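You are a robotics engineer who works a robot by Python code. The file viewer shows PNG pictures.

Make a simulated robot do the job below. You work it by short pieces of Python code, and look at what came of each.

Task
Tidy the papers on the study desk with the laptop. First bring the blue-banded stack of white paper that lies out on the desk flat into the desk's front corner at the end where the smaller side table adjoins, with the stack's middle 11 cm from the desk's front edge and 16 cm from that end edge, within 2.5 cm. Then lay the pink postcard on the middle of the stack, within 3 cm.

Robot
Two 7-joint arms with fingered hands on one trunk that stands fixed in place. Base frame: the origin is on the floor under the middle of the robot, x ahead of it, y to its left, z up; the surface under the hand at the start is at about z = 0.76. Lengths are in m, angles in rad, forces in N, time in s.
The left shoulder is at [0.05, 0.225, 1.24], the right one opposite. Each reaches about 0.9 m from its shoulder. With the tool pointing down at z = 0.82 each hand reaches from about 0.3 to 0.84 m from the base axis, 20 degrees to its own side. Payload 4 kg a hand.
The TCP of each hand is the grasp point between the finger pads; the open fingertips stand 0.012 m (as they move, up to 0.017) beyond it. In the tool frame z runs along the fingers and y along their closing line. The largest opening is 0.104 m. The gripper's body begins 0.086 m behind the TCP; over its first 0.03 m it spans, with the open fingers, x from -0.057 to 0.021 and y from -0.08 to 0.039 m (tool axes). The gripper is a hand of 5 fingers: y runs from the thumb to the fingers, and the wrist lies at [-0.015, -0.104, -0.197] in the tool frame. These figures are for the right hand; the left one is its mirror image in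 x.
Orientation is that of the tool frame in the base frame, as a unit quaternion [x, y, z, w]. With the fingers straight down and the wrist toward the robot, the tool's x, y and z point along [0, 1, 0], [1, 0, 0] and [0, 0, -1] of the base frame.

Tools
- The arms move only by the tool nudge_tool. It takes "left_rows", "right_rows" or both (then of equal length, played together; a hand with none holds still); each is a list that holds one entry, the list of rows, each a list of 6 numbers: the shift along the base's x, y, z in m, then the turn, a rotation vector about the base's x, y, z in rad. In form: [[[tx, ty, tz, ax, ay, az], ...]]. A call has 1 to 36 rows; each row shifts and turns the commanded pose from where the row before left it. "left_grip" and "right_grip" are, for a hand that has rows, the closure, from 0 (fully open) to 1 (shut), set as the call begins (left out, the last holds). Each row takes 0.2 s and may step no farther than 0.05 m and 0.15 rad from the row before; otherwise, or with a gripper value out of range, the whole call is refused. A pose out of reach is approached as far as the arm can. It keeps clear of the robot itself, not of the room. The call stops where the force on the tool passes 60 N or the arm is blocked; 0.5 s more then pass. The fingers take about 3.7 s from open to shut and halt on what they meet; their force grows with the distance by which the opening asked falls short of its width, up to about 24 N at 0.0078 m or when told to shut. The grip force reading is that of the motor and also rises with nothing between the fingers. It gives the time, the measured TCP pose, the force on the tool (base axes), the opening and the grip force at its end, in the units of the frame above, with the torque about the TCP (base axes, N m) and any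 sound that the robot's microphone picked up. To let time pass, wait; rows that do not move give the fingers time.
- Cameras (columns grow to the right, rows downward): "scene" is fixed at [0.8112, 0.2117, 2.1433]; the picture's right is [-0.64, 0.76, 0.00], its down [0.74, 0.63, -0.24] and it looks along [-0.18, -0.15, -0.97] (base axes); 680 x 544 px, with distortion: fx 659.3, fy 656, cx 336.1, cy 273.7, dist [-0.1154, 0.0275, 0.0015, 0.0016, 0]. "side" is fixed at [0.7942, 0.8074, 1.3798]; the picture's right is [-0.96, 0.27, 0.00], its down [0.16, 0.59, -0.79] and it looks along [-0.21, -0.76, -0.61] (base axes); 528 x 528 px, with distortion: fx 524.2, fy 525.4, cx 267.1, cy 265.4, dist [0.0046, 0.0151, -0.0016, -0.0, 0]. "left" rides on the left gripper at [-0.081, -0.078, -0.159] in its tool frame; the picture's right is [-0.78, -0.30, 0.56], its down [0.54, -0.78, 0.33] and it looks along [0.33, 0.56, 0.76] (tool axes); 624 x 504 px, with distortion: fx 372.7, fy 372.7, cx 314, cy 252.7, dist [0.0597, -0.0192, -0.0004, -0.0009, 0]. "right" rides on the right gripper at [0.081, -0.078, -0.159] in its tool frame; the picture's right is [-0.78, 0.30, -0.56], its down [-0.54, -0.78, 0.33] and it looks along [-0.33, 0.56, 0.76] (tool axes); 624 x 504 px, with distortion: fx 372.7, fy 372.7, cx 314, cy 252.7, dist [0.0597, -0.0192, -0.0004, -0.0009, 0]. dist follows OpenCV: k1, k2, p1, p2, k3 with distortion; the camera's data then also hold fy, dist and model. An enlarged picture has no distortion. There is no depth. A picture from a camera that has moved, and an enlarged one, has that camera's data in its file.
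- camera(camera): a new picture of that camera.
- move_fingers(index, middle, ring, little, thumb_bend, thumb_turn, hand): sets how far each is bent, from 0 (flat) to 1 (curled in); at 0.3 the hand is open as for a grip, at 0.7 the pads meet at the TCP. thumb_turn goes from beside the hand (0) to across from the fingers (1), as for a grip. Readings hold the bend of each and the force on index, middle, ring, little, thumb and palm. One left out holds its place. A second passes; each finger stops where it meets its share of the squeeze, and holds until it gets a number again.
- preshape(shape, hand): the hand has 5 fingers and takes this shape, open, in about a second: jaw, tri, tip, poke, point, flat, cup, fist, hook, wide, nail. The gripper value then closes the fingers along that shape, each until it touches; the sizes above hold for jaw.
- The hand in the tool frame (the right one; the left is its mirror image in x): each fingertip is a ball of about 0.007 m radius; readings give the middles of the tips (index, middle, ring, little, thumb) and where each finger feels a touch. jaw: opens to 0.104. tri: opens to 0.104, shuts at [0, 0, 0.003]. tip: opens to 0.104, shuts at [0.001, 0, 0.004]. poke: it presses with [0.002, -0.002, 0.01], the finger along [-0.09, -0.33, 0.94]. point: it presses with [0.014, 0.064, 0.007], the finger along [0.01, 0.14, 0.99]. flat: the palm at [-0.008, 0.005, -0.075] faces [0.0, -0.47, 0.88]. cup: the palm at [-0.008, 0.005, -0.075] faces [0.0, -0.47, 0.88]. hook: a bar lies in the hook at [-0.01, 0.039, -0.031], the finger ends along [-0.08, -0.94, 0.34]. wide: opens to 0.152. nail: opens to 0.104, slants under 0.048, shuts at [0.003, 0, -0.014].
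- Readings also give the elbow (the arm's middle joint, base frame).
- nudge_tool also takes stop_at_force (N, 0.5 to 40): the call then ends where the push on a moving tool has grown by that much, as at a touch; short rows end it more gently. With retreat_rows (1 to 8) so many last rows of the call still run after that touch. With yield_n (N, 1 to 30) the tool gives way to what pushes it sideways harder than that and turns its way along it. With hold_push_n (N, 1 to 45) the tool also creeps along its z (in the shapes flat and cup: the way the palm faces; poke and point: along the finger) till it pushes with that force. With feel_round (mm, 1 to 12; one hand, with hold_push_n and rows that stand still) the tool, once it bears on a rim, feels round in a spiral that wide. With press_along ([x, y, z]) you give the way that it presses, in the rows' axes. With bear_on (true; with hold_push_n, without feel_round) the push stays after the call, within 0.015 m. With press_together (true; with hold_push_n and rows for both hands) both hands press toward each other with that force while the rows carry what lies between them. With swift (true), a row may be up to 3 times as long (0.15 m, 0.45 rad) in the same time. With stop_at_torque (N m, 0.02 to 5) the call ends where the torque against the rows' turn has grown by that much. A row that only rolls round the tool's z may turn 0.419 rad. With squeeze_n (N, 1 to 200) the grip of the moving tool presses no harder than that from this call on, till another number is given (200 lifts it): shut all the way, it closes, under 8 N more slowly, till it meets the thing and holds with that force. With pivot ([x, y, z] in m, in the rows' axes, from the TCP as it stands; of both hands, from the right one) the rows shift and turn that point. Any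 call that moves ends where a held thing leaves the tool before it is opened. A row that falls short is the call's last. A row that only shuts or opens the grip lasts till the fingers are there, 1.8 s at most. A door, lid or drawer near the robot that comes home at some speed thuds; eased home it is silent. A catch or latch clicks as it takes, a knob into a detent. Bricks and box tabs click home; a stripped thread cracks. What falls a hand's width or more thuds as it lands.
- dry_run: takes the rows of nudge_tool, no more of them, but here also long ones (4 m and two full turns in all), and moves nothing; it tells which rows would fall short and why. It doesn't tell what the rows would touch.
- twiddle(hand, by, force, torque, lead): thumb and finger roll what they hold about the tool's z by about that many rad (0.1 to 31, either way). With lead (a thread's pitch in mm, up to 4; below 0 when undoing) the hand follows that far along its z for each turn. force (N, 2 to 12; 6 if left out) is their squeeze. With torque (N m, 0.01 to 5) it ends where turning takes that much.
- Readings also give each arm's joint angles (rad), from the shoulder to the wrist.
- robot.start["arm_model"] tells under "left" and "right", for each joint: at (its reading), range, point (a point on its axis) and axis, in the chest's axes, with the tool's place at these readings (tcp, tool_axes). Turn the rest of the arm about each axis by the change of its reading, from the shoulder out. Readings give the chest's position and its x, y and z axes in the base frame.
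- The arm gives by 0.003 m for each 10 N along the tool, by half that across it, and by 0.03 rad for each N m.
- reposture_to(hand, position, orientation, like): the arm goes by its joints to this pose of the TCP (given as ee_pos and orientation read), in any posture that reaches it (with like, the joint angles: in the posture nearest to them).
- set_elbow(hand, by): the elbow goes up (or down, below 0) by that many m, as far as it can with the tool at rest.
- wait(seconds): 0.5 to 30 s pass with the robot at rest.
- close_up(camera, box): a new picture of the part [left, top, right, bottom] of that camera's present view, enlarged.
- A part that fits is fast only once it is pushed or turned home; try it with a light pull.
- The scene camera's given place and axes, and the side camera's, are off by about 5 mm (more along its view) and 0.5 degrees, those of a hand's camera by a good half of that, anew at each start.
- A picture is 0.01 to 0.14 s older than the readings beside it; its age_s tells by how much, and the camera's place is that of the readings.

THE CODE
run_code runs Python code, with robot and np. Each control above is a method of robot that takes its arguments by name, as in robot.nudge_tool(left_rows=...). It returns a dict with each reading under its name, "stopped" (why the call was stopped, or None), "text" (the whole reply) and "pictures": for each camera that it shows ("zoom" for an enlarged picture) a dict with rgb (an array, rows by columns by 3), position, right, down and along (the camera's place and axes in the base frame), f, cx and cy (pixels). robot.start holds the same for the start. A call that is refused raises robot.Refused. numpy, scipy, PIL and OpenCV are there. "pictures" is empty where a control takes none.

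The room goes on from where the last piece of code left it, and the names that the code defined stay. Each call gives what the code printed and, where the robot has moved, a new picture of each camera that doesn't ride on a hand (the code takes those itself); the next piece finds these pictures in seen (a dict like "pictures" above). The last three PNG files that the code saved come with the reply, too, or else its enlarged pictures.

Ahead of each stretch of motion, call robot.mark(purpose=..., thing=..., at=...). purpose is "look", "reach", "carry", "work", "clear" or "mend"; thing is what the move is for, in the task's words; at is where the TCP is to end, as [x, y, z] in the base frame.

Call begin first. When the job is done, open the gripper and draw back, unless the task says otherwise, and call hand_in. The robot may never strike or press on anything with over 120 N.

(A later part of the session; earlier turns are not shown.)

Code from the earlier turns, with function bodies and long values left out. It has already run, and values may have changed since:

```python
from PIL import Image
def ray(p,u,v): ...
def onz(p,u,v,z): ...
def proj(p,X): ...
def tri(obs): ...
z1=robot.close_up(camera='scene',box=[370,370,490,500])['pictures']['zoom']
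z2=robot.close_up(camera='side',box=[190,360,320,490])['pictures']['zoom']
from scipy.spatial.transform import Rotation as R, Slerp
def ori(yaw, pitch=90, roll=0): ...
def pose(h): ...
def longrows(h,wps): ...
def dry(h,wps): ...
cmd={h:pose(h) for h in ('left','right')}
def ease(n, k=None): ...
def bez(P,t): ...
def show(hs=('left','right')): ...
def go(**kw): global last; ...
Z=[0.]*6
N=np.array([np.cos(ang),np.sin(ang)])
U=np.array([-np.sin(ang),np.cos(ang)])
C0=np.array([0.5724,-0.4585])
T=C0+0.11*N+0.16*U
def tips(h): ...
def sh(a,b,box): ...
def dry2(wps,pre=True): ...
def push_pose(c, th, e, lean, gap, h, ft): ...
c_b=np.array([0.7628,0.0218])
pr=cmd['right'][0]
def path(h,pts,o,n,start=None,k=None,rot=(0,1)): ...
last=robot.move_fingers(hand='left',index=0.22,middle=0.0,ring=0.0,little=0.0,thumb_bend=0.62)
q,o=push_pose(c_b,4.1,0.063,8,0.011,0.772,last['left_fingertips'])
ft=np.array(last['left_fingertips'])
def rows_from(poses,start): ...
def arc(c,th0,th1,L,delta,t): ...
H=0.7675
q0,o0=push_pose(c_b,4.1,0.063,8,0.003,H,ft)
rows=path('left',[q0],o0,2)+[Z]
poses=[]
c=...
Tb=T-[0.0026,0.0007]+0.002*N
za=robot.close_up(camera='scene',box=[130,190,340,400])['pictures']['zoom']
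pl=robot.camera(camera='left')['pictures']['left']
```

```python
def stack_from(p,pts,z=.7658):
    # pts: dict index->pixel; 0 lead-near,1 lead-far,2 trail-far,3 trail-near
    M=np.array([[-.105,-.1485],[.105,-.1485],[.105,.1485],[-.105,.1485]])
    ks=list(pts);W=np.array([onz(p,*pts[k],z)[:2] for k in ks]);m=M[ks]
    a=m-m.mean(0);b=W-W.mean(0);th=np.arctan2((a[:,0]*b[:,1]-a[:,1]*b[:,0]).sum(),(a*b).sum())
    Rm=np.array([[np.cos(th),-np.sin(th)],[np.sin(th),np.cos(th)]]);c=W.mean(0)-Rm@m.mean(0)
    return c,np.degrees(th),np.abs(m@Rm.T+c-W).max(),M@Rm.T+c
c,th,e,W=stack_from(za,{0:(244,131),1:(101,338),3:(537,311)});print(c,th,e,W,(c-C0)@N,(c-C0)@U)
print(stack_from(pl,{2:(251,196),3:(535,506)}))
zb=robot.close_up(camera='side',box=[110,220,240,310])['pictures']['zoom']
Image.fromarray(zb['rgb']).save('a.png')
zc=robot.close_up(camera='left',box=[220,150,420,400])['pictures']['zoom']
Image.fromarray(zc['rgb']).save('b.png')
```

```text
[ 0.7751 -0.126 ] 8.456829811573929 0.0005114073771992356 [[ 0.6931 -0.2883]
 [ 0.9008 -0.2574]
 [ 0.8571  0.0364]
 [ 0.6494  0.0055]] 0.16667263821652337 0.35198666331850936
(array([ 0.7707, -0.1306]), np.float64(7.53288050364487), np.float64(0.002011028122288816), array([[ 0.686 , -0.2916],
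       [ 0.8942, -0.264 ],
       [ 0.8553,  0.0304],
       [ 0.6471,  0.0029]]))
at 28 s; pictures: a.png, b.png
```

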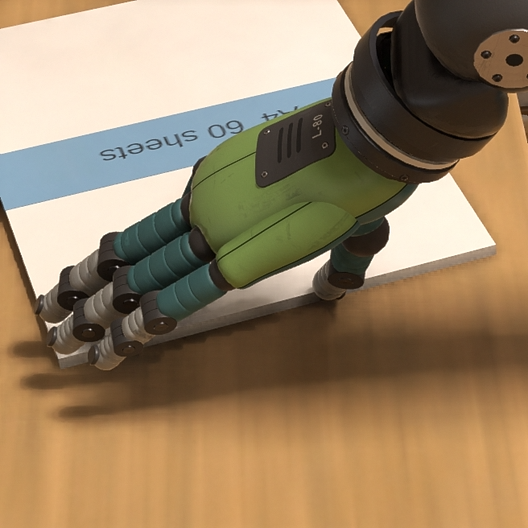

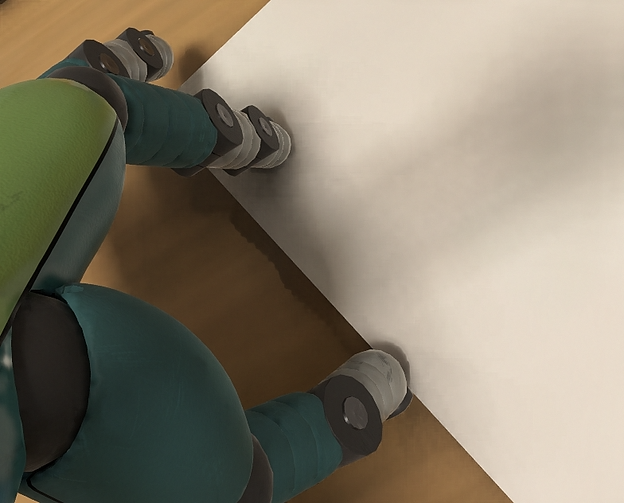

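```python
from scipy.optimize import root,least_squares
def R2(a):return np.array([[np.cos(a),-np.sin(a)],[np.sin(a),np.cos(a)]])
def sim(c0,th0,c1,th1,top,Nn,mu_f=.35,mu_d=.35,corner=True,es=(0.03,-0.05),n=40,extra=0.0):
    W=2.9;x=np.r_[c0,np.radians(th0)]
    G=np.array([[a,b] for a in((-.105,.105) if corner else np.linspace(-.085,.085,5)) for b in ((-.1485,.1485) if corner else np.linspace(-.12,.12,5))])
    L=np.linalg.norm(c1-c0)/n;d=np.r_[(c1-c0)/n,np.radians(th1-th0)/n]
    def ref(t,p):return c0+(c1-c0)*t+R2(np.radians(th0+(th1-th0)*t))@p
    for i in range(n):
        t0,t1=i/n,(i+1)/n
        tp0,tp1=ref(t0,np.array(top))-N*extra*t0,ref(t1,np.array(top))-N*extra*t1
        loc=R2(x[2]).T@(tp0-x[:2]);A=np.c_[np.ones(len(G)),G]
        w=A@np.linalg.solve(A.T@A,np.r_[W+Nn,Nn*loc]);w=np.clip(w,0,None);w*=(W+Nn)/w.sum()
        def res(d):
            F=np.zeros(3)
            def add(r,f):F[:2]+=f;F[2]+=(r[0]*f[1]-r[1]*f[0])*8
            vel=lambda r:d[:2]+d[2]*np.array([-r[1],r[0]])
            for g,ww in zip(G,w):
                r=R2(x[2])@g;v=vel(r);add(r,-mu_d*ww*v/np.sqrt(v@v+(.02*L)**2))
            r=tp0-x[:2];v=tp1-tp0-vel(r);add(r,mu_f*Nn*v/np.sqrt(v@v+(.03*L)**2))
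            Rn=R2(x[2]+d[2])
            for e in es:
                a,b=ref(t0,np.array([e,.1485])),ref(t1,np.array([e,.1485]))
                pen=.1485-(Rn.T@(b-x[:2]-d[:2]))[1];fn=1500*.5*(pen+np.sqrt(pen*pen+1e-9))
                r=a-x[:2];sl=(b-a-vel(r))@Rn[:,0];add(r,-fn*Rn[:,1]+mu_f*fn*sl/np.sqrt(sl*sl+(.03*L)**2)*Rn[:,0])
            return F
        d=least_squares(res,d,x_scale=[L,L,L*8]).x;x=x+d
    return np.round([(x[:2]-c1)@N,(x[:2]-c1)@U,np.degrees(x[2])-th1],3)
cb=np.array([0.7722,-0.1278]);thb=8.2
for Nn in (0,4,6,8):
  for top in ((0,-0.05),(0,-0.09),(0.03,-0.07)):
    print(Nn,top,sim(cb,thb,Tb,-6.03,top,Nn,n=25),sim(cb,thb,Tb,-6.03,top,Nn,mu_d=.5,n=25))
```

```text
0 (0, -0.05) [ 0.06   0.002 20.463] [ 0.06   0.002 20.466]
0 (0, -0.09) [ 0.06   0.002 20.463] [ 0.06   0.002 20.466]
0 (0.03, -0.07) [ 0.06   0.002 20.463] [ 0.06   0.002 20.466]
4 (0, -0.05) [0.004 0.001 1.404] [0.008 0.001 2.676]
4 (0, -0.09) [0.004 0.001 1.133] [0.008 0.001 2.29 ]
4 (0.03, -0.07) [0.005 0.001 1.844] [0.011 0.    4.059]
6 (0, -0.05) [0.004 0.001 1.413] [0.007 0.002 2.449]
6 (0, -0.09) [0.003 0.001 1.176] [0.007 0.002 2.147]
6 (0.03, -0.07) [0.004 0.001 1.788] [0.009 0.001 3.549]
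8 (0, -0.05) [0.004 0.001 1.5  ] [0.007 0.002 2.484]
8 (0, -0.09) [0.003 0.001 1.223] [0.007 0.002 2.206]
8 (0.03, -0.07) [0.004 0.001 1.833] [0.009 0.002 3.445]
at 28 s; pictures: none, as the robot has not moved
```

```python
def vft():
    f=np.array(last['left_fingertips']);f[4]+=[0,0,0.0035];return f
f=vft();f[4]=[-0.013,-0.017,0.0045]
q,o=push_pose(cb,thb,0.03,12,0.006,0.769,f)
ftR=np.array(last['right_fingertips']);padR=ftR[:3].mean(0)
topl=np.array([-0.01,-0.075])
def top_pose(c,th,z):
    o=ori(th+6,70);P=np.r_[c+R2(np.radians(th))@topl,0]-o.apply(padR);P[2]=z;return P,o
qr,orr=top_pose(cb,thb,0.723)
print(q,qr)
robot.mark(purpose='mend',thing='blue-banded stack of white paper',at=list(map(float,q)))
p=cmd['left'][0];pr=cmd['right'][0]
Lr=path('left',[p+[0,0.008,0.014],q+[0,0.008,0.02],q],o,9,rot=(0.05,0.7))
Rr=path('right',[(0.58,-0.30,0.89),qr+[-0.01,0,0.08],qr],orr,13)
go(left_rows=[Z]*4+Lr,right_rows=Rr);print(tips('left'),tips('right'))
pl=robot.camera(camera='left')['pictures']['left'];Image.fromarray(pl['rgb']).save('b.png')
zb=robot.close_up(camera='side',box=[110,220,240,310])['pictures']['zoom']
Image.fromarray(zb['rgb']).save('a.png')
```

```text
[0.7133 0.0395 0.77  ] [ 0.687  -0.2152  0.723 ]
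t 29.1 stopped stopped in row 3 (left hand): the held thing left the tool; the commanded pose is now the measured one
left {'ee_pos': [0.7459, 0.0324, 0.77], 'orientation': [0.768, 0.632, -0.084, 0.058], 'wrist_force': [0.4, 0.9, 0.6], 'torque': [0.01, 0.02, 0.03], 'width': 0.0713, 'gripper_force': 0.7, 'shape': 'fingers', 'bend': [0.19, 0.0, 0.0, 0.0, 0.62, 1.0], 'finger forces': [0.1, 0.1, 0.0, 0.1, 1.0, 0.1], 'fingertips': [[-0.0086, 0.0739, -0.0037], [0.0112, 0.1057, -0.0196], [0.0332, 0.0968, -0.0246], [0.0544, 0.0761, -0.0371], [-0.0134, -0.0129, -0.0017]], 'touch': [None, None, None, None, [-0.0169, -0.0141, 0.0077]], 'joint angles': [1.014, -0.122, -0.407, 0.279, 0.52, -0.653, -0.023], 'elbow': [0.352, 0.1735, 1.0736], "joints allow a turn about the tool's z of": [0.0, -0.349]}
right {'ee_pos': [0.4479, -0.4063, 0.8925], 'orientation': [0.705, 0.705, 0.054, 0.055], 'wrist_force': [-0.5, 0.0, -0.1], 'torque': [0.0, -0.01, -0.01], 'width': 0.0959, 'gripper_force': 0.0, 'shape': 'flat', 'bend': [0.0, 0.0, 0.0, 0.0, 0.7, 0.0], 'finger forces': [0.0, 0.0, 0.0, 0.0, 0.1, 0.1], 'fingertips': [[0.0126, 0.0958, -0.0239], [-0.0091, 0.107, -0.0197], [-0.0328, 0.0972, -0.0238], [-0.0551, 0.0763, -0.036], [0.0396, 0.0568, -0.0471]], 'joint angles': [-0.459, 1.253, 0.093, 2.112, 0.599, -0.74, 0.763], 'elbow': [0.0201, -0.5578, 1.136], "joints allow a turn about the tool's z of": [2.443, -0.349]}
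["left joints allow a turn about the tool's z of: [0.0, -0.349]", "right joints allow a turn about the tool's z of: [2.443, -0.349]", 'stopped in row 3 (left hand): the held thing left the tool; the commanded pose is now the measured one']
[[0.817  0.0105 0.7741]
 [0.8528 0.0265 0.7851]
 [0.8484 0.0503 0.7857]
 [0.8328 0.0772 0.794 ]
 [0.7308 0.0224 0.7746]] [[ 0.5389 -0.3937  0.9308]
 [ 0.5506 -0.4154  0.9284]
 [ 0.5403 -0.4391  0.931 ]
 [ 0.5178 -0.4613  0.9399]
 [ 0.4968 -0.3666  0.9477]]
at 29 s; pictures: scene, side, b.png, a.png
```

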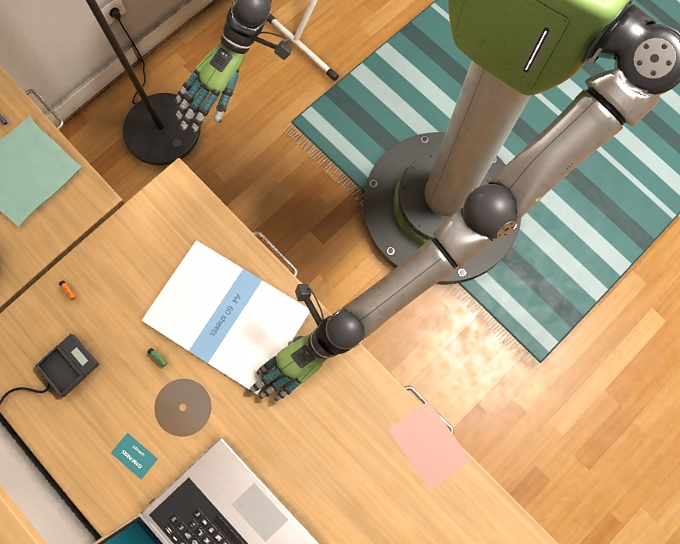

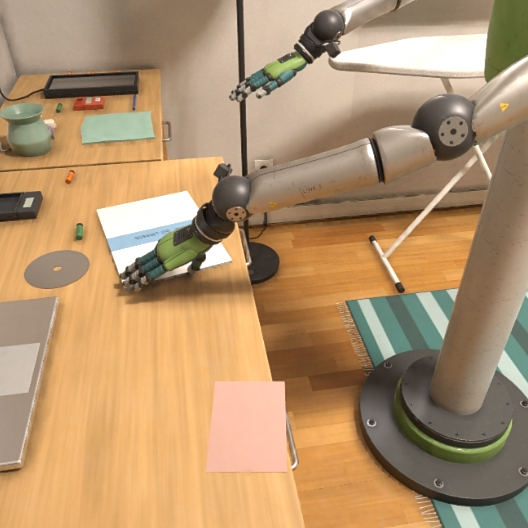

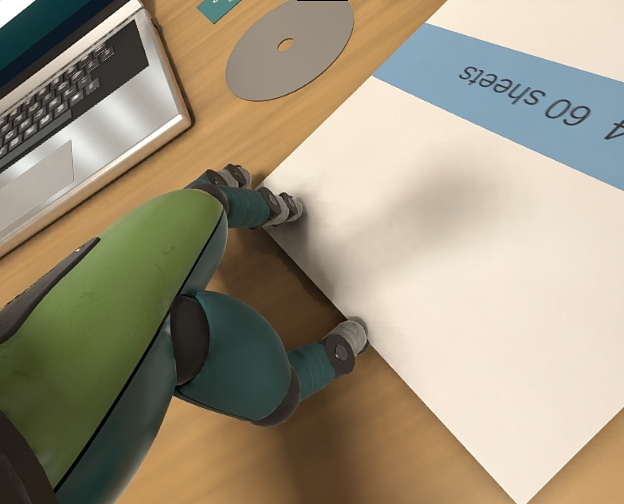

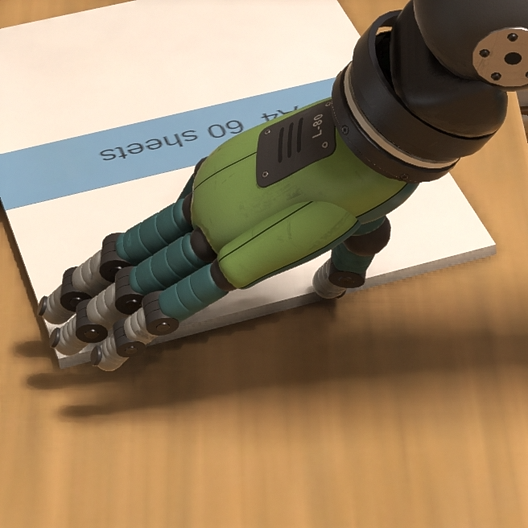

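```python
f=vft();f[4]=[-0.0135,-0.016,0.0035];f[0]=[-0.008,0.072,-0.003]
q,o=push_pose(cb,thb,0.03,12,0.006,0.770,f)
p=cmd['left'][0];pr=cmd['right'][0]
Lr=path('left',[p+[0,0.008,0.014],q+[0,0.008,0.02],q],o,12,rot=(0.05,0.7))
Rr=path('right',[(0.58,-0.30,0.89),qr+[-0.01,0,0.08],qr],orr,12)
go(left_rows=Lr,right_rows=Rr);print(tips('left'),tips('right'))
pl=robot.camera(camera='left')['pictures']['left'];Image.fromarray(pl['rgb']).save('b.png')
zb=robot.close_up(camera='side',box=[110,220,240,310])['pictures']['zoom']
Image.fromarray(zb['rgb']).save('a.png')
```

```text
t 32.0 stopped None
left {'ee_pos': [0.7088, 0.0401, 0.7687], 'orientation': [0.679, 0.726, -0.094, 0.059], 'wrist_force': [-0.5, 0.3, 0.3], 'torque': [-0.02, 0.04, 0.04], 'width': 0.0685, 'gripper_force': 0.1, 'shape': 'fingers', 'bend': [0.22, 0.0, 0.0, 0.0, 0.63, 1.0], 'finger forces': [0.1, 0.0, 0.0, 0.0, 0.0, 0.1], 'fingertips': [[-0.0081, 0.0703, -0.0017], [0.0112, 0.1057, -0.0196], [0.0332, 0.0968, -0.0246], [0.0544, 0.0761, -0.0371], [-0.0134, -0.0129, -0.0017]], 'joint angles': [0.784, 0.021, -0.625, 0.826, 0.297, -0.897, 0.625], 'elbow': [0.3087, 0.2212, 1.0042], "joints allow a turn about the tool's z of": [0.873, -0.873]}
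right {'ee_pos': [0.6883, -0.2136, 0.7218], 'orientation': [0.605, 0.777, 0.136, 0.108], 'wrist_force': [-0.3, 0.6, 0.2], 'torque': [-0.02, 0.0, -0.02], 'width': 0.0959, 'gripper_force': 0.1, 'shape': 'flat', 'bend': [0.0, 0.0, 0.0, 0.0, 0.7, 0.0], 'finger forces': [0.0, 0.1, 0.0, 0.0, 0.1, 0.1], 'fingertips': [[0.0126, 0.0958, -0.0239], [-0.0091, 0.107, -0.0197], [-0.0328, 0.0972, -0.0238], [-0.0551, 0.0763, -0.036], [0.0396, 0.0568, -0.0471]], 'joint angles': [0.534, 0.429, -0.709, 1.061, 0.459, -0.333, 0.246], 'elbow': [0.2285, -0.3586, 0.9731], "joints allow a turn about the tool's z of": [1.047, -0.175]}
["left joints allow a turn about the tool's z of: [0.873, -0.873]", "right joints allow a turn about the tool's z of: [1.047, -0.175]"]
[[0.7795 0.0368 0.7681]
 [0.8142 0.0617 0.7795]
 [0.8039 0.0836 0.7802]
 [0.7823 0.1058 0.789 ]
 [0.697  0.0266 0.7739]] [[ 0.7645 -0.1812  0.777 ]
 [ 0.7814 -0.1993  0.7769]
 [ 0.7769 -0.2249  0.7775]
 [ 0.7593 -0.2523  0.7819]
 [ 0.7147 -0.1659  0.7854]]
at 32 s; pictures: scene, side, b.png, a.png
```

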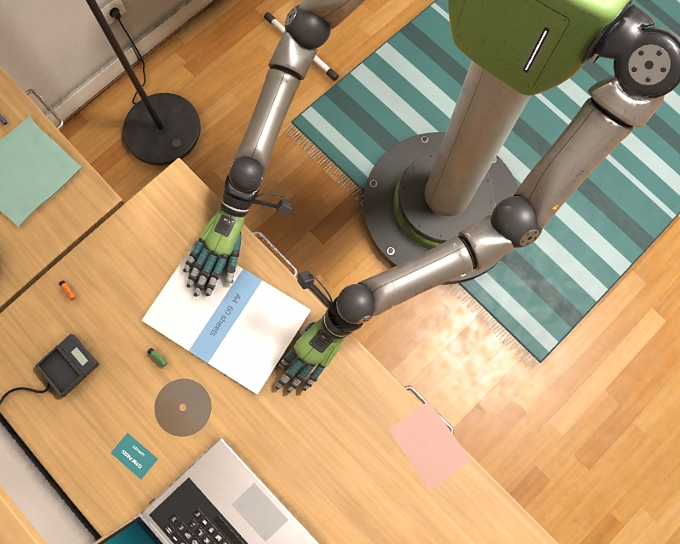

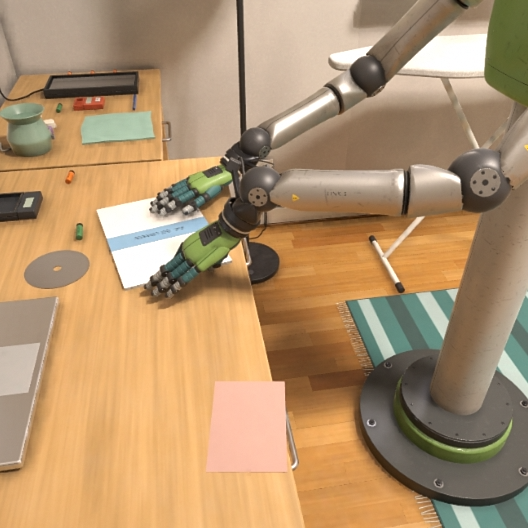

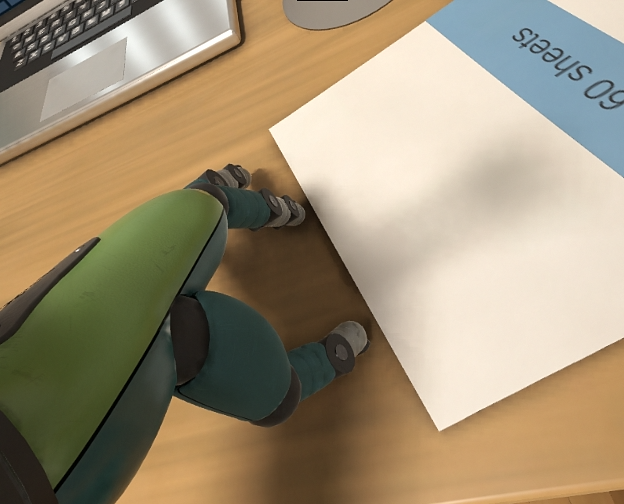

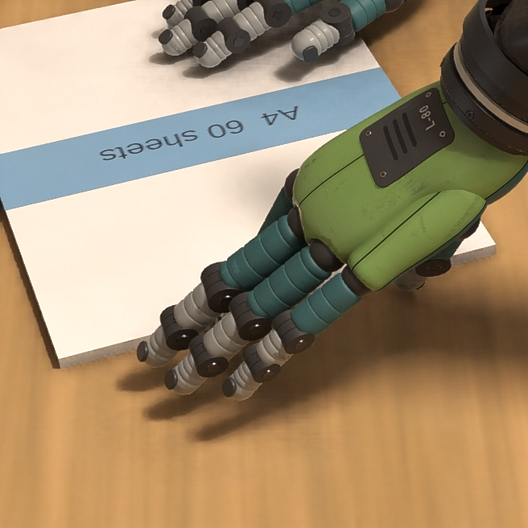

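```python
f=vft()
q,o=push_pose(cb,thb,0.03,12,0.001,0.766,f)
qr,orr=top_pose(cb,thb,0.7175)
go(left_rows=path('left',[q],o,2)+[Z]*3,right_rows=path('right',[qr],orr,2)+[Z]*3,hold_push_n=4,press_along=[0,0,-1]);print(tips('left'),tips('right'))
pl=robot.camera(camera='left')['pictures']['left'];Image.fromarray(pl['rgb']).save('b.png')
```

```text
t 33.5 stopped None
left {'ee_pos': [0.7078, 0.0347, 0.766], 'orientation': [0.673, 0.732, -0.083, 0.067], 'wrist_force': [-0.4, 1.0, 2.5], 'mean force': [-0.87, 1.96, 5.18], 'torque': [-0.07, 0.05, 0.0], 'width': 0.0675, 'gripper_force': 1.5, 'shape': 'fingers', 'bend': [0.22, 0.0, 0.0, 0.0, 0.62, 1.0], 'finger forces': [0.0, 0.0, 0.0, 0.0, 3.2, 0.0], 'fingertips': [[-0.0081, 0.0703, -0.0017], [0.0112, 0.1057, -0.0196], [0.0332, 0.0968, -0.0246], [0.0544, 0.0761, -0.0371], [-0.0119, -0.0118, -0.0013]], 'touch': [None, None, None, None, [-0.0095, -0.0126, 0.0094]], 'joint angles': [0.773, 0.009, -0.634, 0.829, 0.241, -0.878, 0.675], 'elbow': [0.3031, 0.216, 0.9972], "joints allow a turn about the tool's z of": [0.873, -0.873]}
right {'ee_pos': [0.6862, -0.2162, 0.7152], 'orientation': [0.605, 0.776, 0.143, 0.108], 'wrist_force': [1.3, 0.8, 4.2], 'mean force': [-0.06, 0.44, 2.67], 'torque': [0.02, -0.32, 0.05], 'width': 0.0, 'gripper_force': 0.1, 'shape': 'flat', 'bend': [0.0, 0.0, 0.0, 0.0, 0.7, 0.0], 'finger forces': [0.2, 3.5, 0.4, 0.0, 0.0, 0.1], 'fingertips': [[0.0117, 0.0957, -0.0248], [-0.01, 0.1058, -0.0189], [-0.0323, 0.0979, -0.0243], [-0.0551, 0.0763, -0.036], [0.0396, 0.0568, -0.0471]], 'touch': [None, [-0.0101, 0.105, -0.0148], [-0.0328, 0.0955, -0.018], None, None], 'joint angles': [0.534, 0.429, -0.721, 1.031, 0.478, -0.291, 0.237], 'elbow': [0.2295, -0.3575, 0.9682], "joints allow a turn about the tool's z of": [1.047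, -0.175]}
["left joints allow a turn about the tool's z of: [0.873, -0.873]", "right joints allow a turn about the tool's z of: [1.047, -0.175]"]
[[0.7786 0.0328 0.7672]
 [0.8124 0.0583 0.7795]
 [0.8017 0.08   0.78  ]
 [0.7795 0.1017 0.7885]
 [0.6971 0.0224 0.7701]] [[ 0.7618 -0.1854  0.7722]
 [ 0.7783 -0.2036  0.7701]
 [ 0.7747 -0.2275  0.7723]
 [ 0.7567 -0.2556  0.7755]
 [ 0.712  -0.1692  0.7795]]
at 33 s; pictures: scene, side, b.png
```

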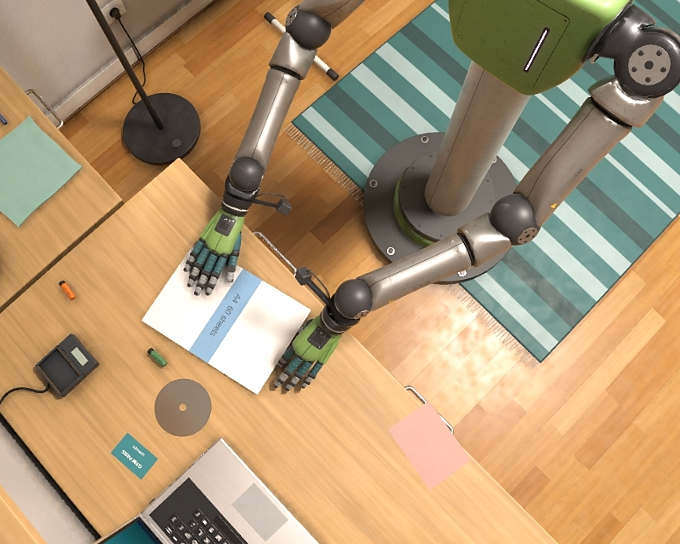

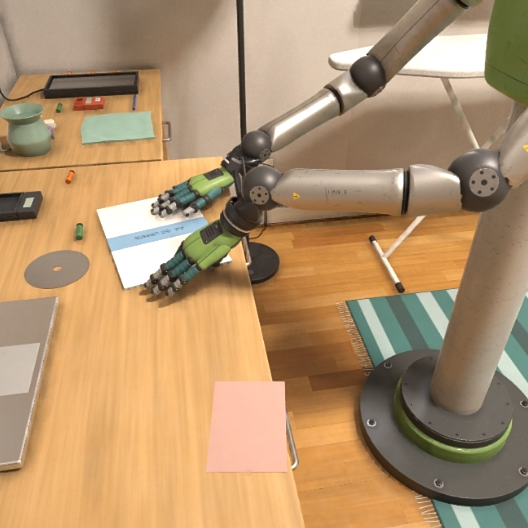

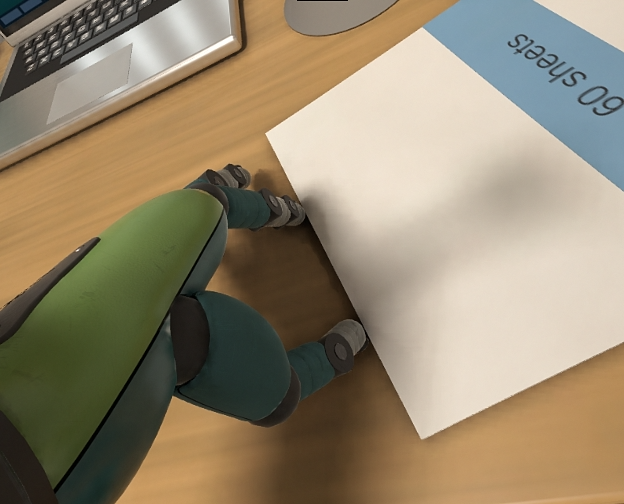

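```python
f=np.array(last['left_fingertips']);f[4]+=[0,0,0.0047]
def both(t,c0,th0,c1,th1,l0,l1):
    c=c0+(c1-c0)*t;th=th0+(th1-th0)*t
    return push_pose(c,th,0.03,l0+(l1-l0)*t,-0.001,0.7655,f),top_pose(c,th,0.7152)
A,B=both(0,cb,thb,Tb,-6.03,12,18);offR=cmd['right'][0]-B[0];print(offR,A[0])
E,F_=both(1,cb,thb,Tb,-6.03,12,18)
print(robot.dry_run(left_rows=[longrows('left',[A,E])],right_rows=[longrows('right',[B,F_])])['text'])
robot.mark(purpose='carry',thing='blue-banded stack of white paper',at=list(map(float,E[0])))
ps=[both(0.55*t,cb,thb,Tb,-6.03,12,18) for t in ease(12)]
Lr=rows_from([A]+[a for a,b in ps],cmd['left']);Rr=[Z]+rows_from([b for a,b in ps],B)
go(left_rows=Lr,right_rows=Rr,hold_push_n=4,press_along=[0,0,-1]);print(tips('left'),tips('right'))
za=robot.close_up(camera='scene',box=[110,170,320,380])['pictures']['zoom']
Image.fromarray(za['rgb']).save('a.png')
pl=robot.camera(camera='left')['pictures']['left'];Image.fromarray(pl['rgb']).save('b.png')
```

```text
[-0.0008 -0.001   0.    ] [0.7091 0.031  0.7657]
every row is in reach
left fingertips at the last pose, as now bent (base frame): [[0.743, -0.162, 0.764], [0.783, -0.145, 0.773], [0.779, -0.122, 0.771], [0.762, -0.094, 0.778], [0.662, -0.152, 0.768]]
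right fingertips at the last pose, as now bent (base frame): [[0.676, -0.363, 0.768], [0.687, -0.385, 0.765], [0.678, -0.407, 0.767], [0.653, -0.43, 0.771], [0.632, -0.335, 0.775]]
t 36.6 stopped None
left {'ee_pos': [0.6926, -0.0621, 0.7667], 'orientation': [0.715, 0.686, -0.106, 0.082], 'wrist_force': [2.2, 4.9, 5.4], 'torque': [-0.05, -0.4, 0.3], 'width': 0.0662, 'gripper_force': 3.3, 'shape': 'fingers', 'bend': [0.23, 0.0, 0.0, 0.0, 0.63, 1.0], 'finger forces': [7.0, 0.1, 0.2, 0.0, 0.4, 0.1], 'fingertips': [[-0.0071, 0.0687, -0.0003], [0.0112, 0.1057, -0.0196], [0.0332, 0.0968, -0.0246], [0.0544, 0.0761, -0.0371], [-0.0116, -0.0135, -0.0001]], 'touch': [[-0.0115, 0.0721, 0.0019], None, None, None, [-0.018, -0.0161, 0.0069]], 'joint angles': [0.81, -0.14, -0.653, 0.695, 0.265, -0.794, 0.616], 'elbow': [0.3092, 0.161, 1.0143], "joints allow a turn about the tool's z of": [0.524, -0.524]}
right {'ee_pos': [0.6349, -0.3055, 0.7158], 'orientation': [0.655, 0.734, 0.135, 0.118], 'wrist_force': [1.8, -0.5, 4.4], 'torque': [-0.03, -0.37, -0.02], 'width': 0.0958, 'gripper_force': 0.0, 'shape': 'flat', 'bend': [0.01, 0.0, 0.0, 0.0, 0.7, 0.0], 'finger forces': [0.6, 2.2, 2.1, 0.0, 0.0, 0.0], 'fingertips': [[0.0126, 0.096, -0.0238], [-0.0106, 0.1054, -0.0185], [-0.032, 0.0968, -0.0237], [-0.0551, 0.0763, -0.036], [0.0396, 0.0568, -0.0471]], 'touch': [[0.0122, 0.0931, -0.0184], [-0.0104, 0.1037, -0.0143], [-0.0333, 0.0955, -0.0185], None, None], 'joint angles': [0.309, 0.55, -0.503, 1.243, 0.351, -0.342, 0.34], 'elbow': [0.1574, -0.3983, 0.954], "joints allow a turn about the tool's z of": [1.047, -0.175]}
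["left joints allow a turn about the tool's z of: [0.524, -0.524]", "right joints allow a turn about the tool's z of: [1.047, -0.175]"]
[[ 0.761  -0.072   0.7669]
 [ 0.7993 -0.0509  0.7797]
 [ 0.7914 -0.028   0.7789]
 [ 0.772  -0.0034  0.786 ]
 [ 0.6787 -0.0726  0.7702]] [[ 0.7144 -0.2839  0.772 ]
 [ 0.7276 -0.3057  0.7703]
 [ 0.7203 -0.3281  0.772 ]
 [ 0.6995 -0.3538  0.7762]
 [ 0.6667 -0.2622  0.7801]]
at 37 s; pictures: scene, side, a.png, b.png
```

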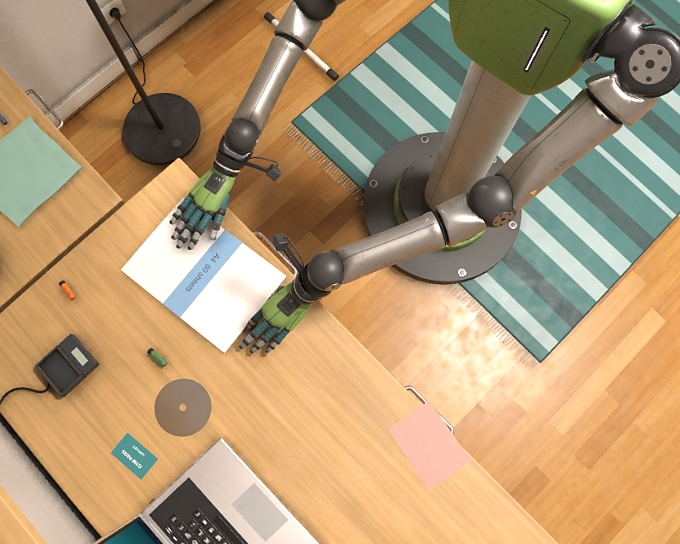

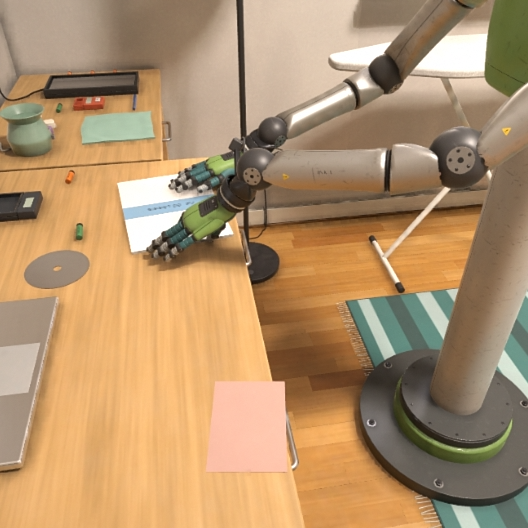

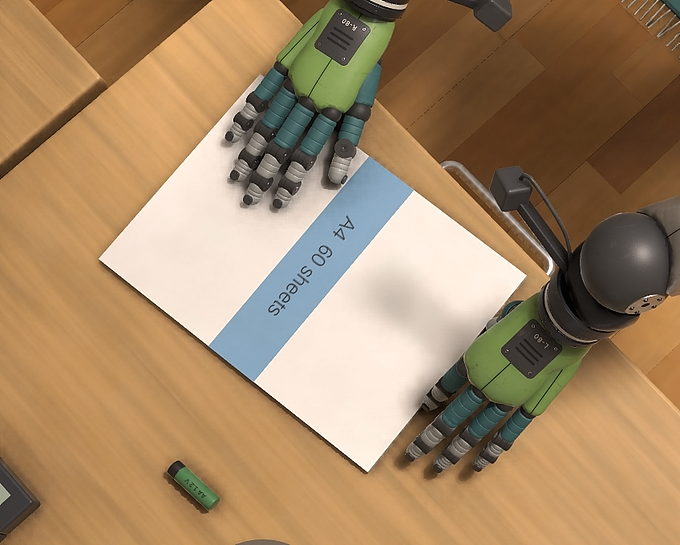

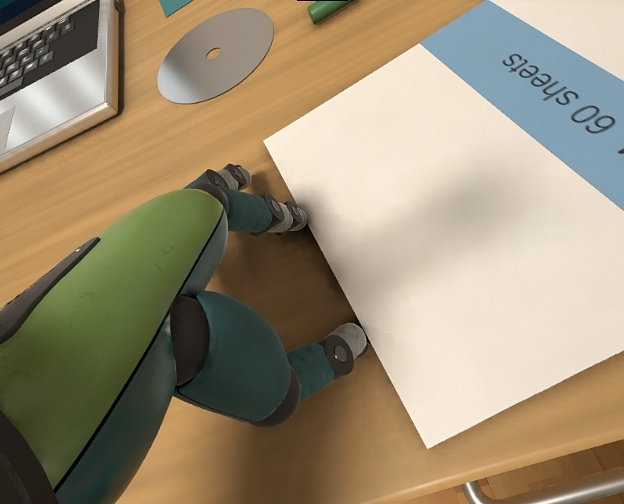

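```python
c,th,e,W=stack_from(za,{0:(259,73),1:(99,259),2:(368.5,472),3:(527,275)});print(c,th,e,(c-C0)@N,(c-C0)@U)
print(stack_from(pl,{2:(263,141),3:(428,448)})[:3], 'planned',cb+(Tb-cb)*.55,thb+(-6.03-thb)*.55)
goal=T+0.001*N
dth=-6.03-th;dc=goal-c;print(dc,dth)
cbn=c-[0.0026,0.001]
pL,rL=cmd['left'];pR,rR=cmd['right'];I0=tips('left')[0];Th0=tips('left')[4];ftl=np.array(last['left_fingertips'])
def mv(t):
    rz=R.from_euler('z',dth*t,degrees=True);cc=np.r_[cbn,0];sh=np.r_[dc*t,0]
    ax=(I0-Th0);ax[2]=0;ax/=np.linalg.norm(ax)
    oL=rz*R.from_rotvec(-ax*np.radians(2.5)*t)*rL;I=cc+sh+rz.apply(I0-cc)
    return (I-oL.apply(ftl[0]),oL),(cc+sh+rz.apply(pR-cc)-np.r_[N,0]*0.002*t,rz*rR)
E,F_=mv(1);print(E[0],F_[0])
txt=robot.dry_run(left_rows=[longrows('left',[E])],right_rows=[longrows('right',[F_])])['text'];print(txt)
if 'every row is in reach' in txt and abs(dth)<10:
    ps=[mv(t) for t in ease(11)]
    go(left_rows=rows_from([a for a,b in ps],cmd['left']),right_rows=rows_from([b for a,b in ps],cmd['right']),hold_push_n=4,press_along=[0,0,-1]);print(tips('left'),tips('right'))
    za=robot.close_up(camera='scene',box=[85,140,295,350])['pictures']['zoom']
    Image.fromarray(za['rgb']).save('a.png')
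    zb=robot.close_up(camera='side',box=[110,120,250,260])['pictures']['zoom']
    Image.fromarray(zb['rgb']).save('b.png')
```

```text
[ 0.7378 -0.2275] 2.77428902284621 0.0009430362436332329 0.14017473851974208 0.2471314929845329
(array([ 0.7381, -0.2275]), np.float64(2.854038706806787), np.float64(0.001176298256992836)) planned [ 0.7314 -0.229 ] 0.37349999999999817
[-0.0382 -0.0836] -8.80428902284621
[ 0.6804 -0.1412  0.7662] [ 0.5841 -0.3726  0.7158]
every row is in reach
left fingertips at the last pose, as now bent (base frame): [[0.742, -0.163, 0.763], [0.785, -0.149, 0.773], [0.782, -0.126, 0.772], [0.766, -0.098, 0.778], [0.662, -0.151, 0.767]]
right fingertips at the last pose, as now bent (base frame): [[0.666, -0.364, 0.768], [0.676, -0.387, 0.766], [0.665, -0.409, 0.767], [0.64, -0.43, 0.772], [0.623, -0.334, 0.776]]
t 37.6 stopped stopped in row 3 (left hand): the held thing left the tool; the commanded pose is now the measured one
left {'ee_pos': [0.6914, -0.0647, 0.7657], 'orientation': [0.716, 0.685, -0.112, 0.08], 'wrist_force': [0.6, 0.2, 1.0], 'torque': [0.0, 0.03, -0.03], 'width': 0.0702, 'gripper_force': 0.3, 'shape': 'fingers', 'bend': [0.21, 0.0, 0.0, 0.0, 0.63, 1.0], 'finger forces': [0.1, 0.0, 0.1, 0.0, 0.3, 0.0], 'fingertips': [[-0.0069, 0.0719, -0.0039], [0.0112, 0.1057, -0.0196], [0.0332, 0.0968, -0.0246], [0.0544, 0.0761, -0.0371], [-0.014, -0.0134, -0.0009]], 'joint angles': [0.812, -0.147, -0.648, 0.684, 0.279, -0.794, 0.606], 'elbow': [0.3094, 0.1614, 1.0164], "joints allow a turn about the tool's z of": [0.524, -0.524]}
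right {'ee_pos': [0.6334, -0.3083, 0.716], 'orientation': [0.659, 0.729, 0.137, 0.122], 'wrist_force': [-0.4, -0.2, 2.6], 'torque': [0.06, -0.24, -0.06], 'width': 0.0001, 'gripper_force': 0.1, 'shape': 'flat', 'bend': [0.0, 0.01, 0.0, 0.0, 0.7, 0.0], 'finger forces': [0.0, 2.2, 0.1, 0.0, 0.0, 0.1], 'fingertips': [[0.0126, 0.096, -0.0238], [-0.0108, 0.1053, -0.0178], [-0.0328, 0.0972, -0.0255], [-0.0551, 0.0763, -0.036], [0.0396, 0.0568, -0.0471]], 'touch': [None, [-0.0112, 0.1025, -0.0125], None, None, None], 'joint angles': [0.293, 0.546, -0.482, 1.253, 0.333, -0.34, 0.349], 'elbow': [0.1551, -0.4001, 0.9521], "joints allow a turn about the tool's z of": [1.047, -0.175]}
["left joints allow a turn about the tool's z of: [0.524, -0.524]", "right joints allow a turn about the tool's z of: [1.047, -0.175]", 'stopped in row 3 (left hand): the held thing left the tool; the commanded pose is now the measured one']
[[ 0.7631 -0.0739  0.7685]
 [ 0.7983 -0.0539  0.7774]
 [ 0.7905 -0.031   0.7767]
 [ 0.7713 -0.0062  0.7838]
 [ 0.6776 -0.0773  0.7709]] [[ 0.7127 -0.2877  0.7729]
 [ 0.7258 -0.3099  0.7706]
 [ 0.7178 -0.3329  0.7748]
 [ 0.6969 -0.3574  0.777 ]
 [ 0.6652 -0.2654  0.7805]]
at 38 s; pictures: scene, side, a.png, b.png
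```

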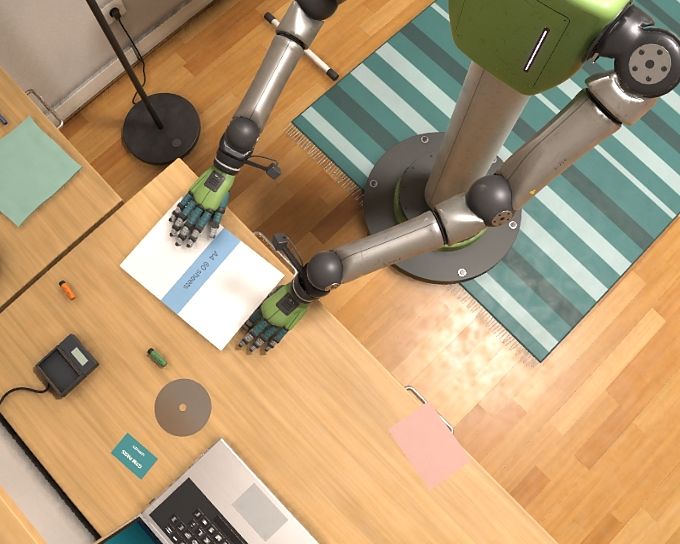

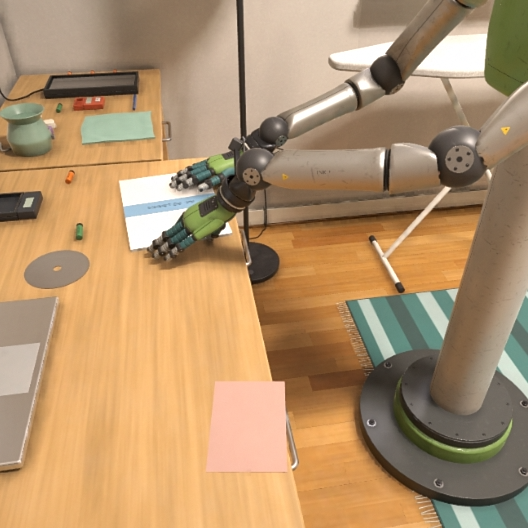

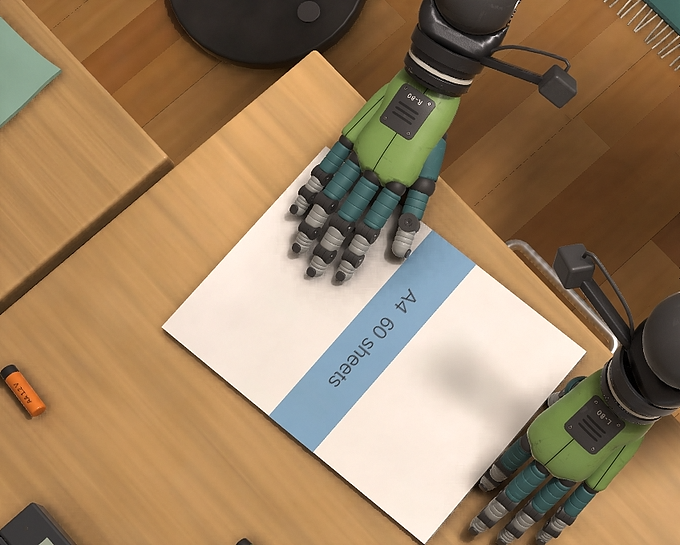

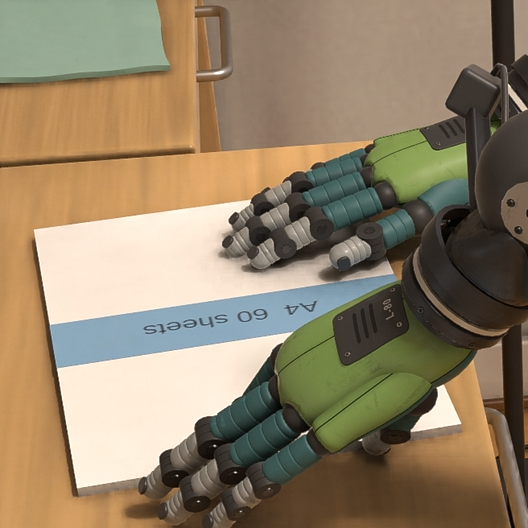

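```python
c,th,e,W=stack_from(za,{0:(326,146.5),1:(162,327),2:(425.5,544),3:(586,352)});print(c,th,e,(c-C0)@N,(c-C0)@U,onz(za,315,49,.76))
dth=-6.03-th;dc=goal-c;print(dc,dth)
cbn=c-[0.0026,0.001]
pL,rL=cmd['left'];pR,rR=cmd['right'];I0=tips('left')[0];Th0=tips('left')[4];ftl=np.array(last['left_fingertips'])
def mv(t):
    rz=R.from_euler('z',dth*t,degrees=True);cc=np.r_[cbn,0];sh=np.r_[dc*t,0]
    oL=rz*R.from_euler('y',1.2,degrees=True)*R.from_euler('x',-2.5*t,degrees=True)*rL;I=cc+sh+rz.apply(I0-cc)+[0,-0.002*t,-0.002]
    return (I-oL.apply(ftl[0]),oL),(cc+sh+rz.apply(pR-cc)-np.r_[N,0]*0.003*t,rz*rR)
E,F_=mv(1);print(E[0],F_[0])
txt=robot.dry_run(left_rows=[longrows('left',[E])],right_rows=[longrows('right',[F_])])['text'];print(txt)
if 'every row is in reach' in txt and abs(dth)<10:
    ps=[mv(t) for t in np.r_[0,0,ease(11)]]
    go(left_rows=rows_from([a for a,b in ps],cmd['left']),right_rows=rows_from([b for a,b in ps],cmd['right']),hold_push_n=4,press_along=[0,0,-1]);print(tips('left'),tips('right'))
    za=robot.close_up(camera='scene',box=[85,140,295,350])['pictures']['zoom']
    Image.fromarray(za['rgb']).save('a.png')
    zb=robot.close_up(camera='side',box=[110,120,250,260])['pictures']['zoom']
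    Image.fromarray(zb['rgb']).save('b.png')
```

```text
[ 0.7364 -0.2339] 1.5349564751076177 0.0007276760822327866 0.13948255014154806 0.2406329125636533 [ 0.5739 -0.4586  0.76  ]
[-0.0368 -0.0772] -7.564956475107618
[ 0.6773 -0.1399  0.7648] [ 0.5848 -0.3713  0.716 ]
every row is in reach
left fingertips at the last pose, as now bent (base frame): [[0.747, -0.158, 0.766], [0.785, -0.143, 0.773], [0.781, -0.119, 0.771], [0.764, -0.092, 0.778], [0.662, -0.149, 0.77]]
right fingertips at the last pose, as now bent (base frame): [[0.667, -0.361, 0.772], [0.677, -0.384, 0.77], [0.666, -0.406, 0.773], [0.642, -0.427, 0.776], [0.623, -0.332, 0.78]]
t 40.7 stopped None
left {'ee_pos': [0.6774, -0.1384, 0.7648], 'orientation': [0.754, 0.637, -0.138, 0.081], 'wrist_force': [0.2, 4.8, 5.3], 'torque': [-0.02, -0.08, 0.19], 'width': 0.0673, 'gripper_force': 3.9, 'shape': 'fingers', 'bend': [0.22, 0.0, 0.0, 0.0, 0.62, 1.0], 'finger forces': [5.0, 0.0, 0.1, 0.0, 3.3, 0.0], 'fingertips': [[-0.0082, 0.0694, -0.0017], [0.0112, 0.1057, -0.0196], [0.0332, 0.0968, -0.0246], [0.0544, 0.0761, -0.0371], [-0.012, -0.0136, -0.0016]], 'touch': [[-0.009, 0.0703, 0.0023], None, None, None, [-0.0105, -0.0145, 0.0089]], 'joint angles': [0.941, -0.321, -0.614, 0.34, 0.405, -0.639, 0.417], 'elbow': [0.3267, 0.1022, 1.0595], "joints allow a turn about the tool's z of": [0.175, 0.0]}
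right {'ee_pos': [0.5859, -0.3704, 0.7147], 'orientation': [0.704, 0.685, 0.131, 0.132], 'wrist_force': [0.0, -0.8, 3.9], 'torque': [0.0, -0.3, -0.04], 'width': 0.0962, 'gripper_force': 0.1, 'shape': 'flat', 'bend': [0.0, 0.0, 0.0, 0.0, 0.7, 0.0], 'finger forces': [0.6, 2.5, 0.4, 0.0, 0.1, 0.1], 'fingertips': [[0.0124, 0.0963, -0.025], [-0.011, 0.1063, -0.02], [-0.032, 0.0975, -0.0239], [-0.0551, 0.0763, -0.036], [0.0396, 0.0568, -0.0471]], 'touch': [[0.0115, 0.0932, -0.0187], [-0.0104, 0.1039, -0.0154], [-0.0334, 0.0957, -0.018], None, None], 'joint angles': [0.101, 0.572, -0.279, 1.372, 0.229, -0.361, 0.426], 'elbow': [0.1004, -0.4099, 0.949], "joints allow a turn about the tool's z of": [1.047, -0.349]}
["left joints allow a turn about the tool's z of: [0.175, 0.0]", "right joints allow a turn about the tool's z of: [1.047, -0.349]"]
[[ 0.7446 -0.1578  0.7652]
 [ 0.785  -0.1406  0.7742]
 [ 0.7801 -0.1169  0.7726]
 [ 0.7643 -0.0896  0.779 ]
 [ 0.6624 -0.1468  0.7708]] [[ 0.6667 -0.3604  0.7732]
 [ 0.6772 -0.384   0.7721]
 [ 0.667  -0.4048  0.7725]
 [ 0.6423 -0.4272  0.7759]
 [ 0.6226 -0.332   0.7794]]
at 41 s; pictures: scene, side, a.png, b.png
```

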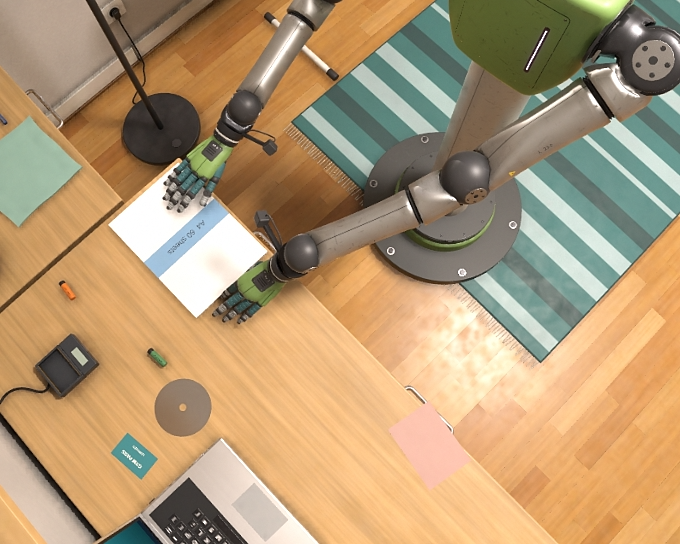

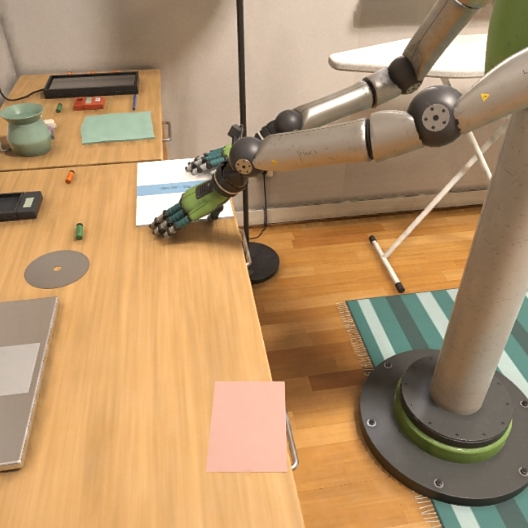

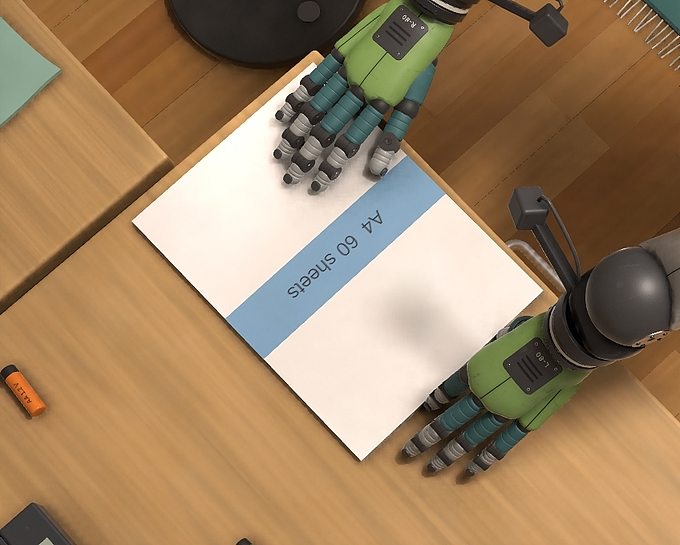

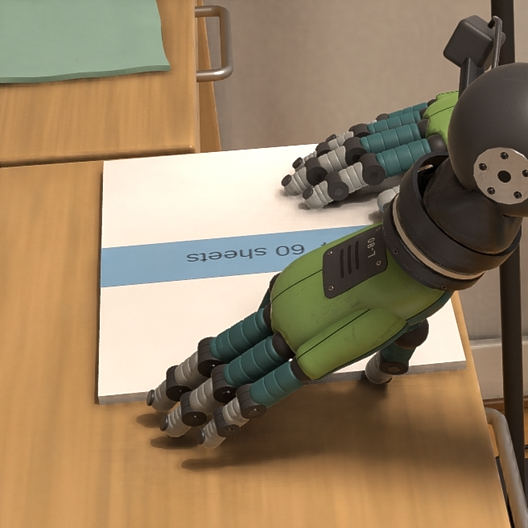

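```python
c,th,e,W=stack_from(za,{1:(131.5,222),2:(362,461),3:(543,289)});print(c,th,e,'front',(c-C0)@N,'end',(c-C0)@U)
print(stack_from(zb,{1:(104,160),2:(99,395),3:(466,361)})[:3])
pl=robot.camera(camera='left')['pictures']['left'];Image.fromarray(pl['rgb']).save('b.png')
# card overhang by each camera
for nm,p,A,e1,e2 in (('scene',z1,(333,128),(158,0),(679,533)),('side',z2,(384.5,87.5),(316,0),(430,527))):
    a=onz(p,*A,.7603);u=onz(p,*e1,.758);v=onz(p,*e2,.758);d=(v-u)[:2];d/=np.linalg.norm(d);print(nm,'overhang',(u-a)[0]*d[1]-(u-a)[1]*d[0],a)
for yaw in (0,20,35):
    for pitch in (5,12,20,30):
        o=ori(yaw,pitch);print(yaw,pitch,dry2([((0.62,0.1,0.86),ori(5,70)),((0.58,0.31,0.80),o),((0.641,0.328,0.755),o)],False))
```

```text
[ 0.7027 -0.3096] -4.689804472937842 0.00029614996452700937 front 0.113904676660828 end 0.16171559811562716
(array([ 0.6977, -0.3075]), np.float64(-5.115111391860889), np.float64(0.0010559778887072602))
scene overhang 0.017967199799364293 [0.6369 0.317  0.7603]
side overhang 0.01778953421859903 [0.6314 0.3151 0.7603]
0 5 left hand would fall short: row 3 (row 3: joint 7 at its end (1 is at the shoulder); short by 0.037 m and 0.0 rad; no clear posture reaches the last pose from here; it does with the tool turned by [0.0, 0.524, 0.0] rad about the base axes)
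0 12 left hand would fall short: row 3 (row 3: joint 7 at its end (1 is at the shoulder); short by 0.008 m and 0.0 rad; another posture of the arm reaches the last pose)
0 20 every row is in reach
0 30 every row is in reach
20 5 left hand would fall short: row 3 (row 3: the arm is stretched; short by 0.014 m and 0.0 rad; no clear posture reaches the last pose from here; it does with the tool turned by [-0.175, 0.489, 0.0] rad about the base axes)
20 12 every row is in reach
20 20 every row is in reach
20 30 every row is in reach
35 5 left hand would fall short: row 3 (row 3: the arm is stretched; short by 0.026 m and 0.0 rad; no clear posture reaches the last pose from here; it does with the tool turned by [-0.297, 0.436, 0.0] rad about the base axes)
35 12 every row is in reach
35 20 every row is in reach
35 30 every row is in reach
at 41 s; pictures: scene, side, b.png
```

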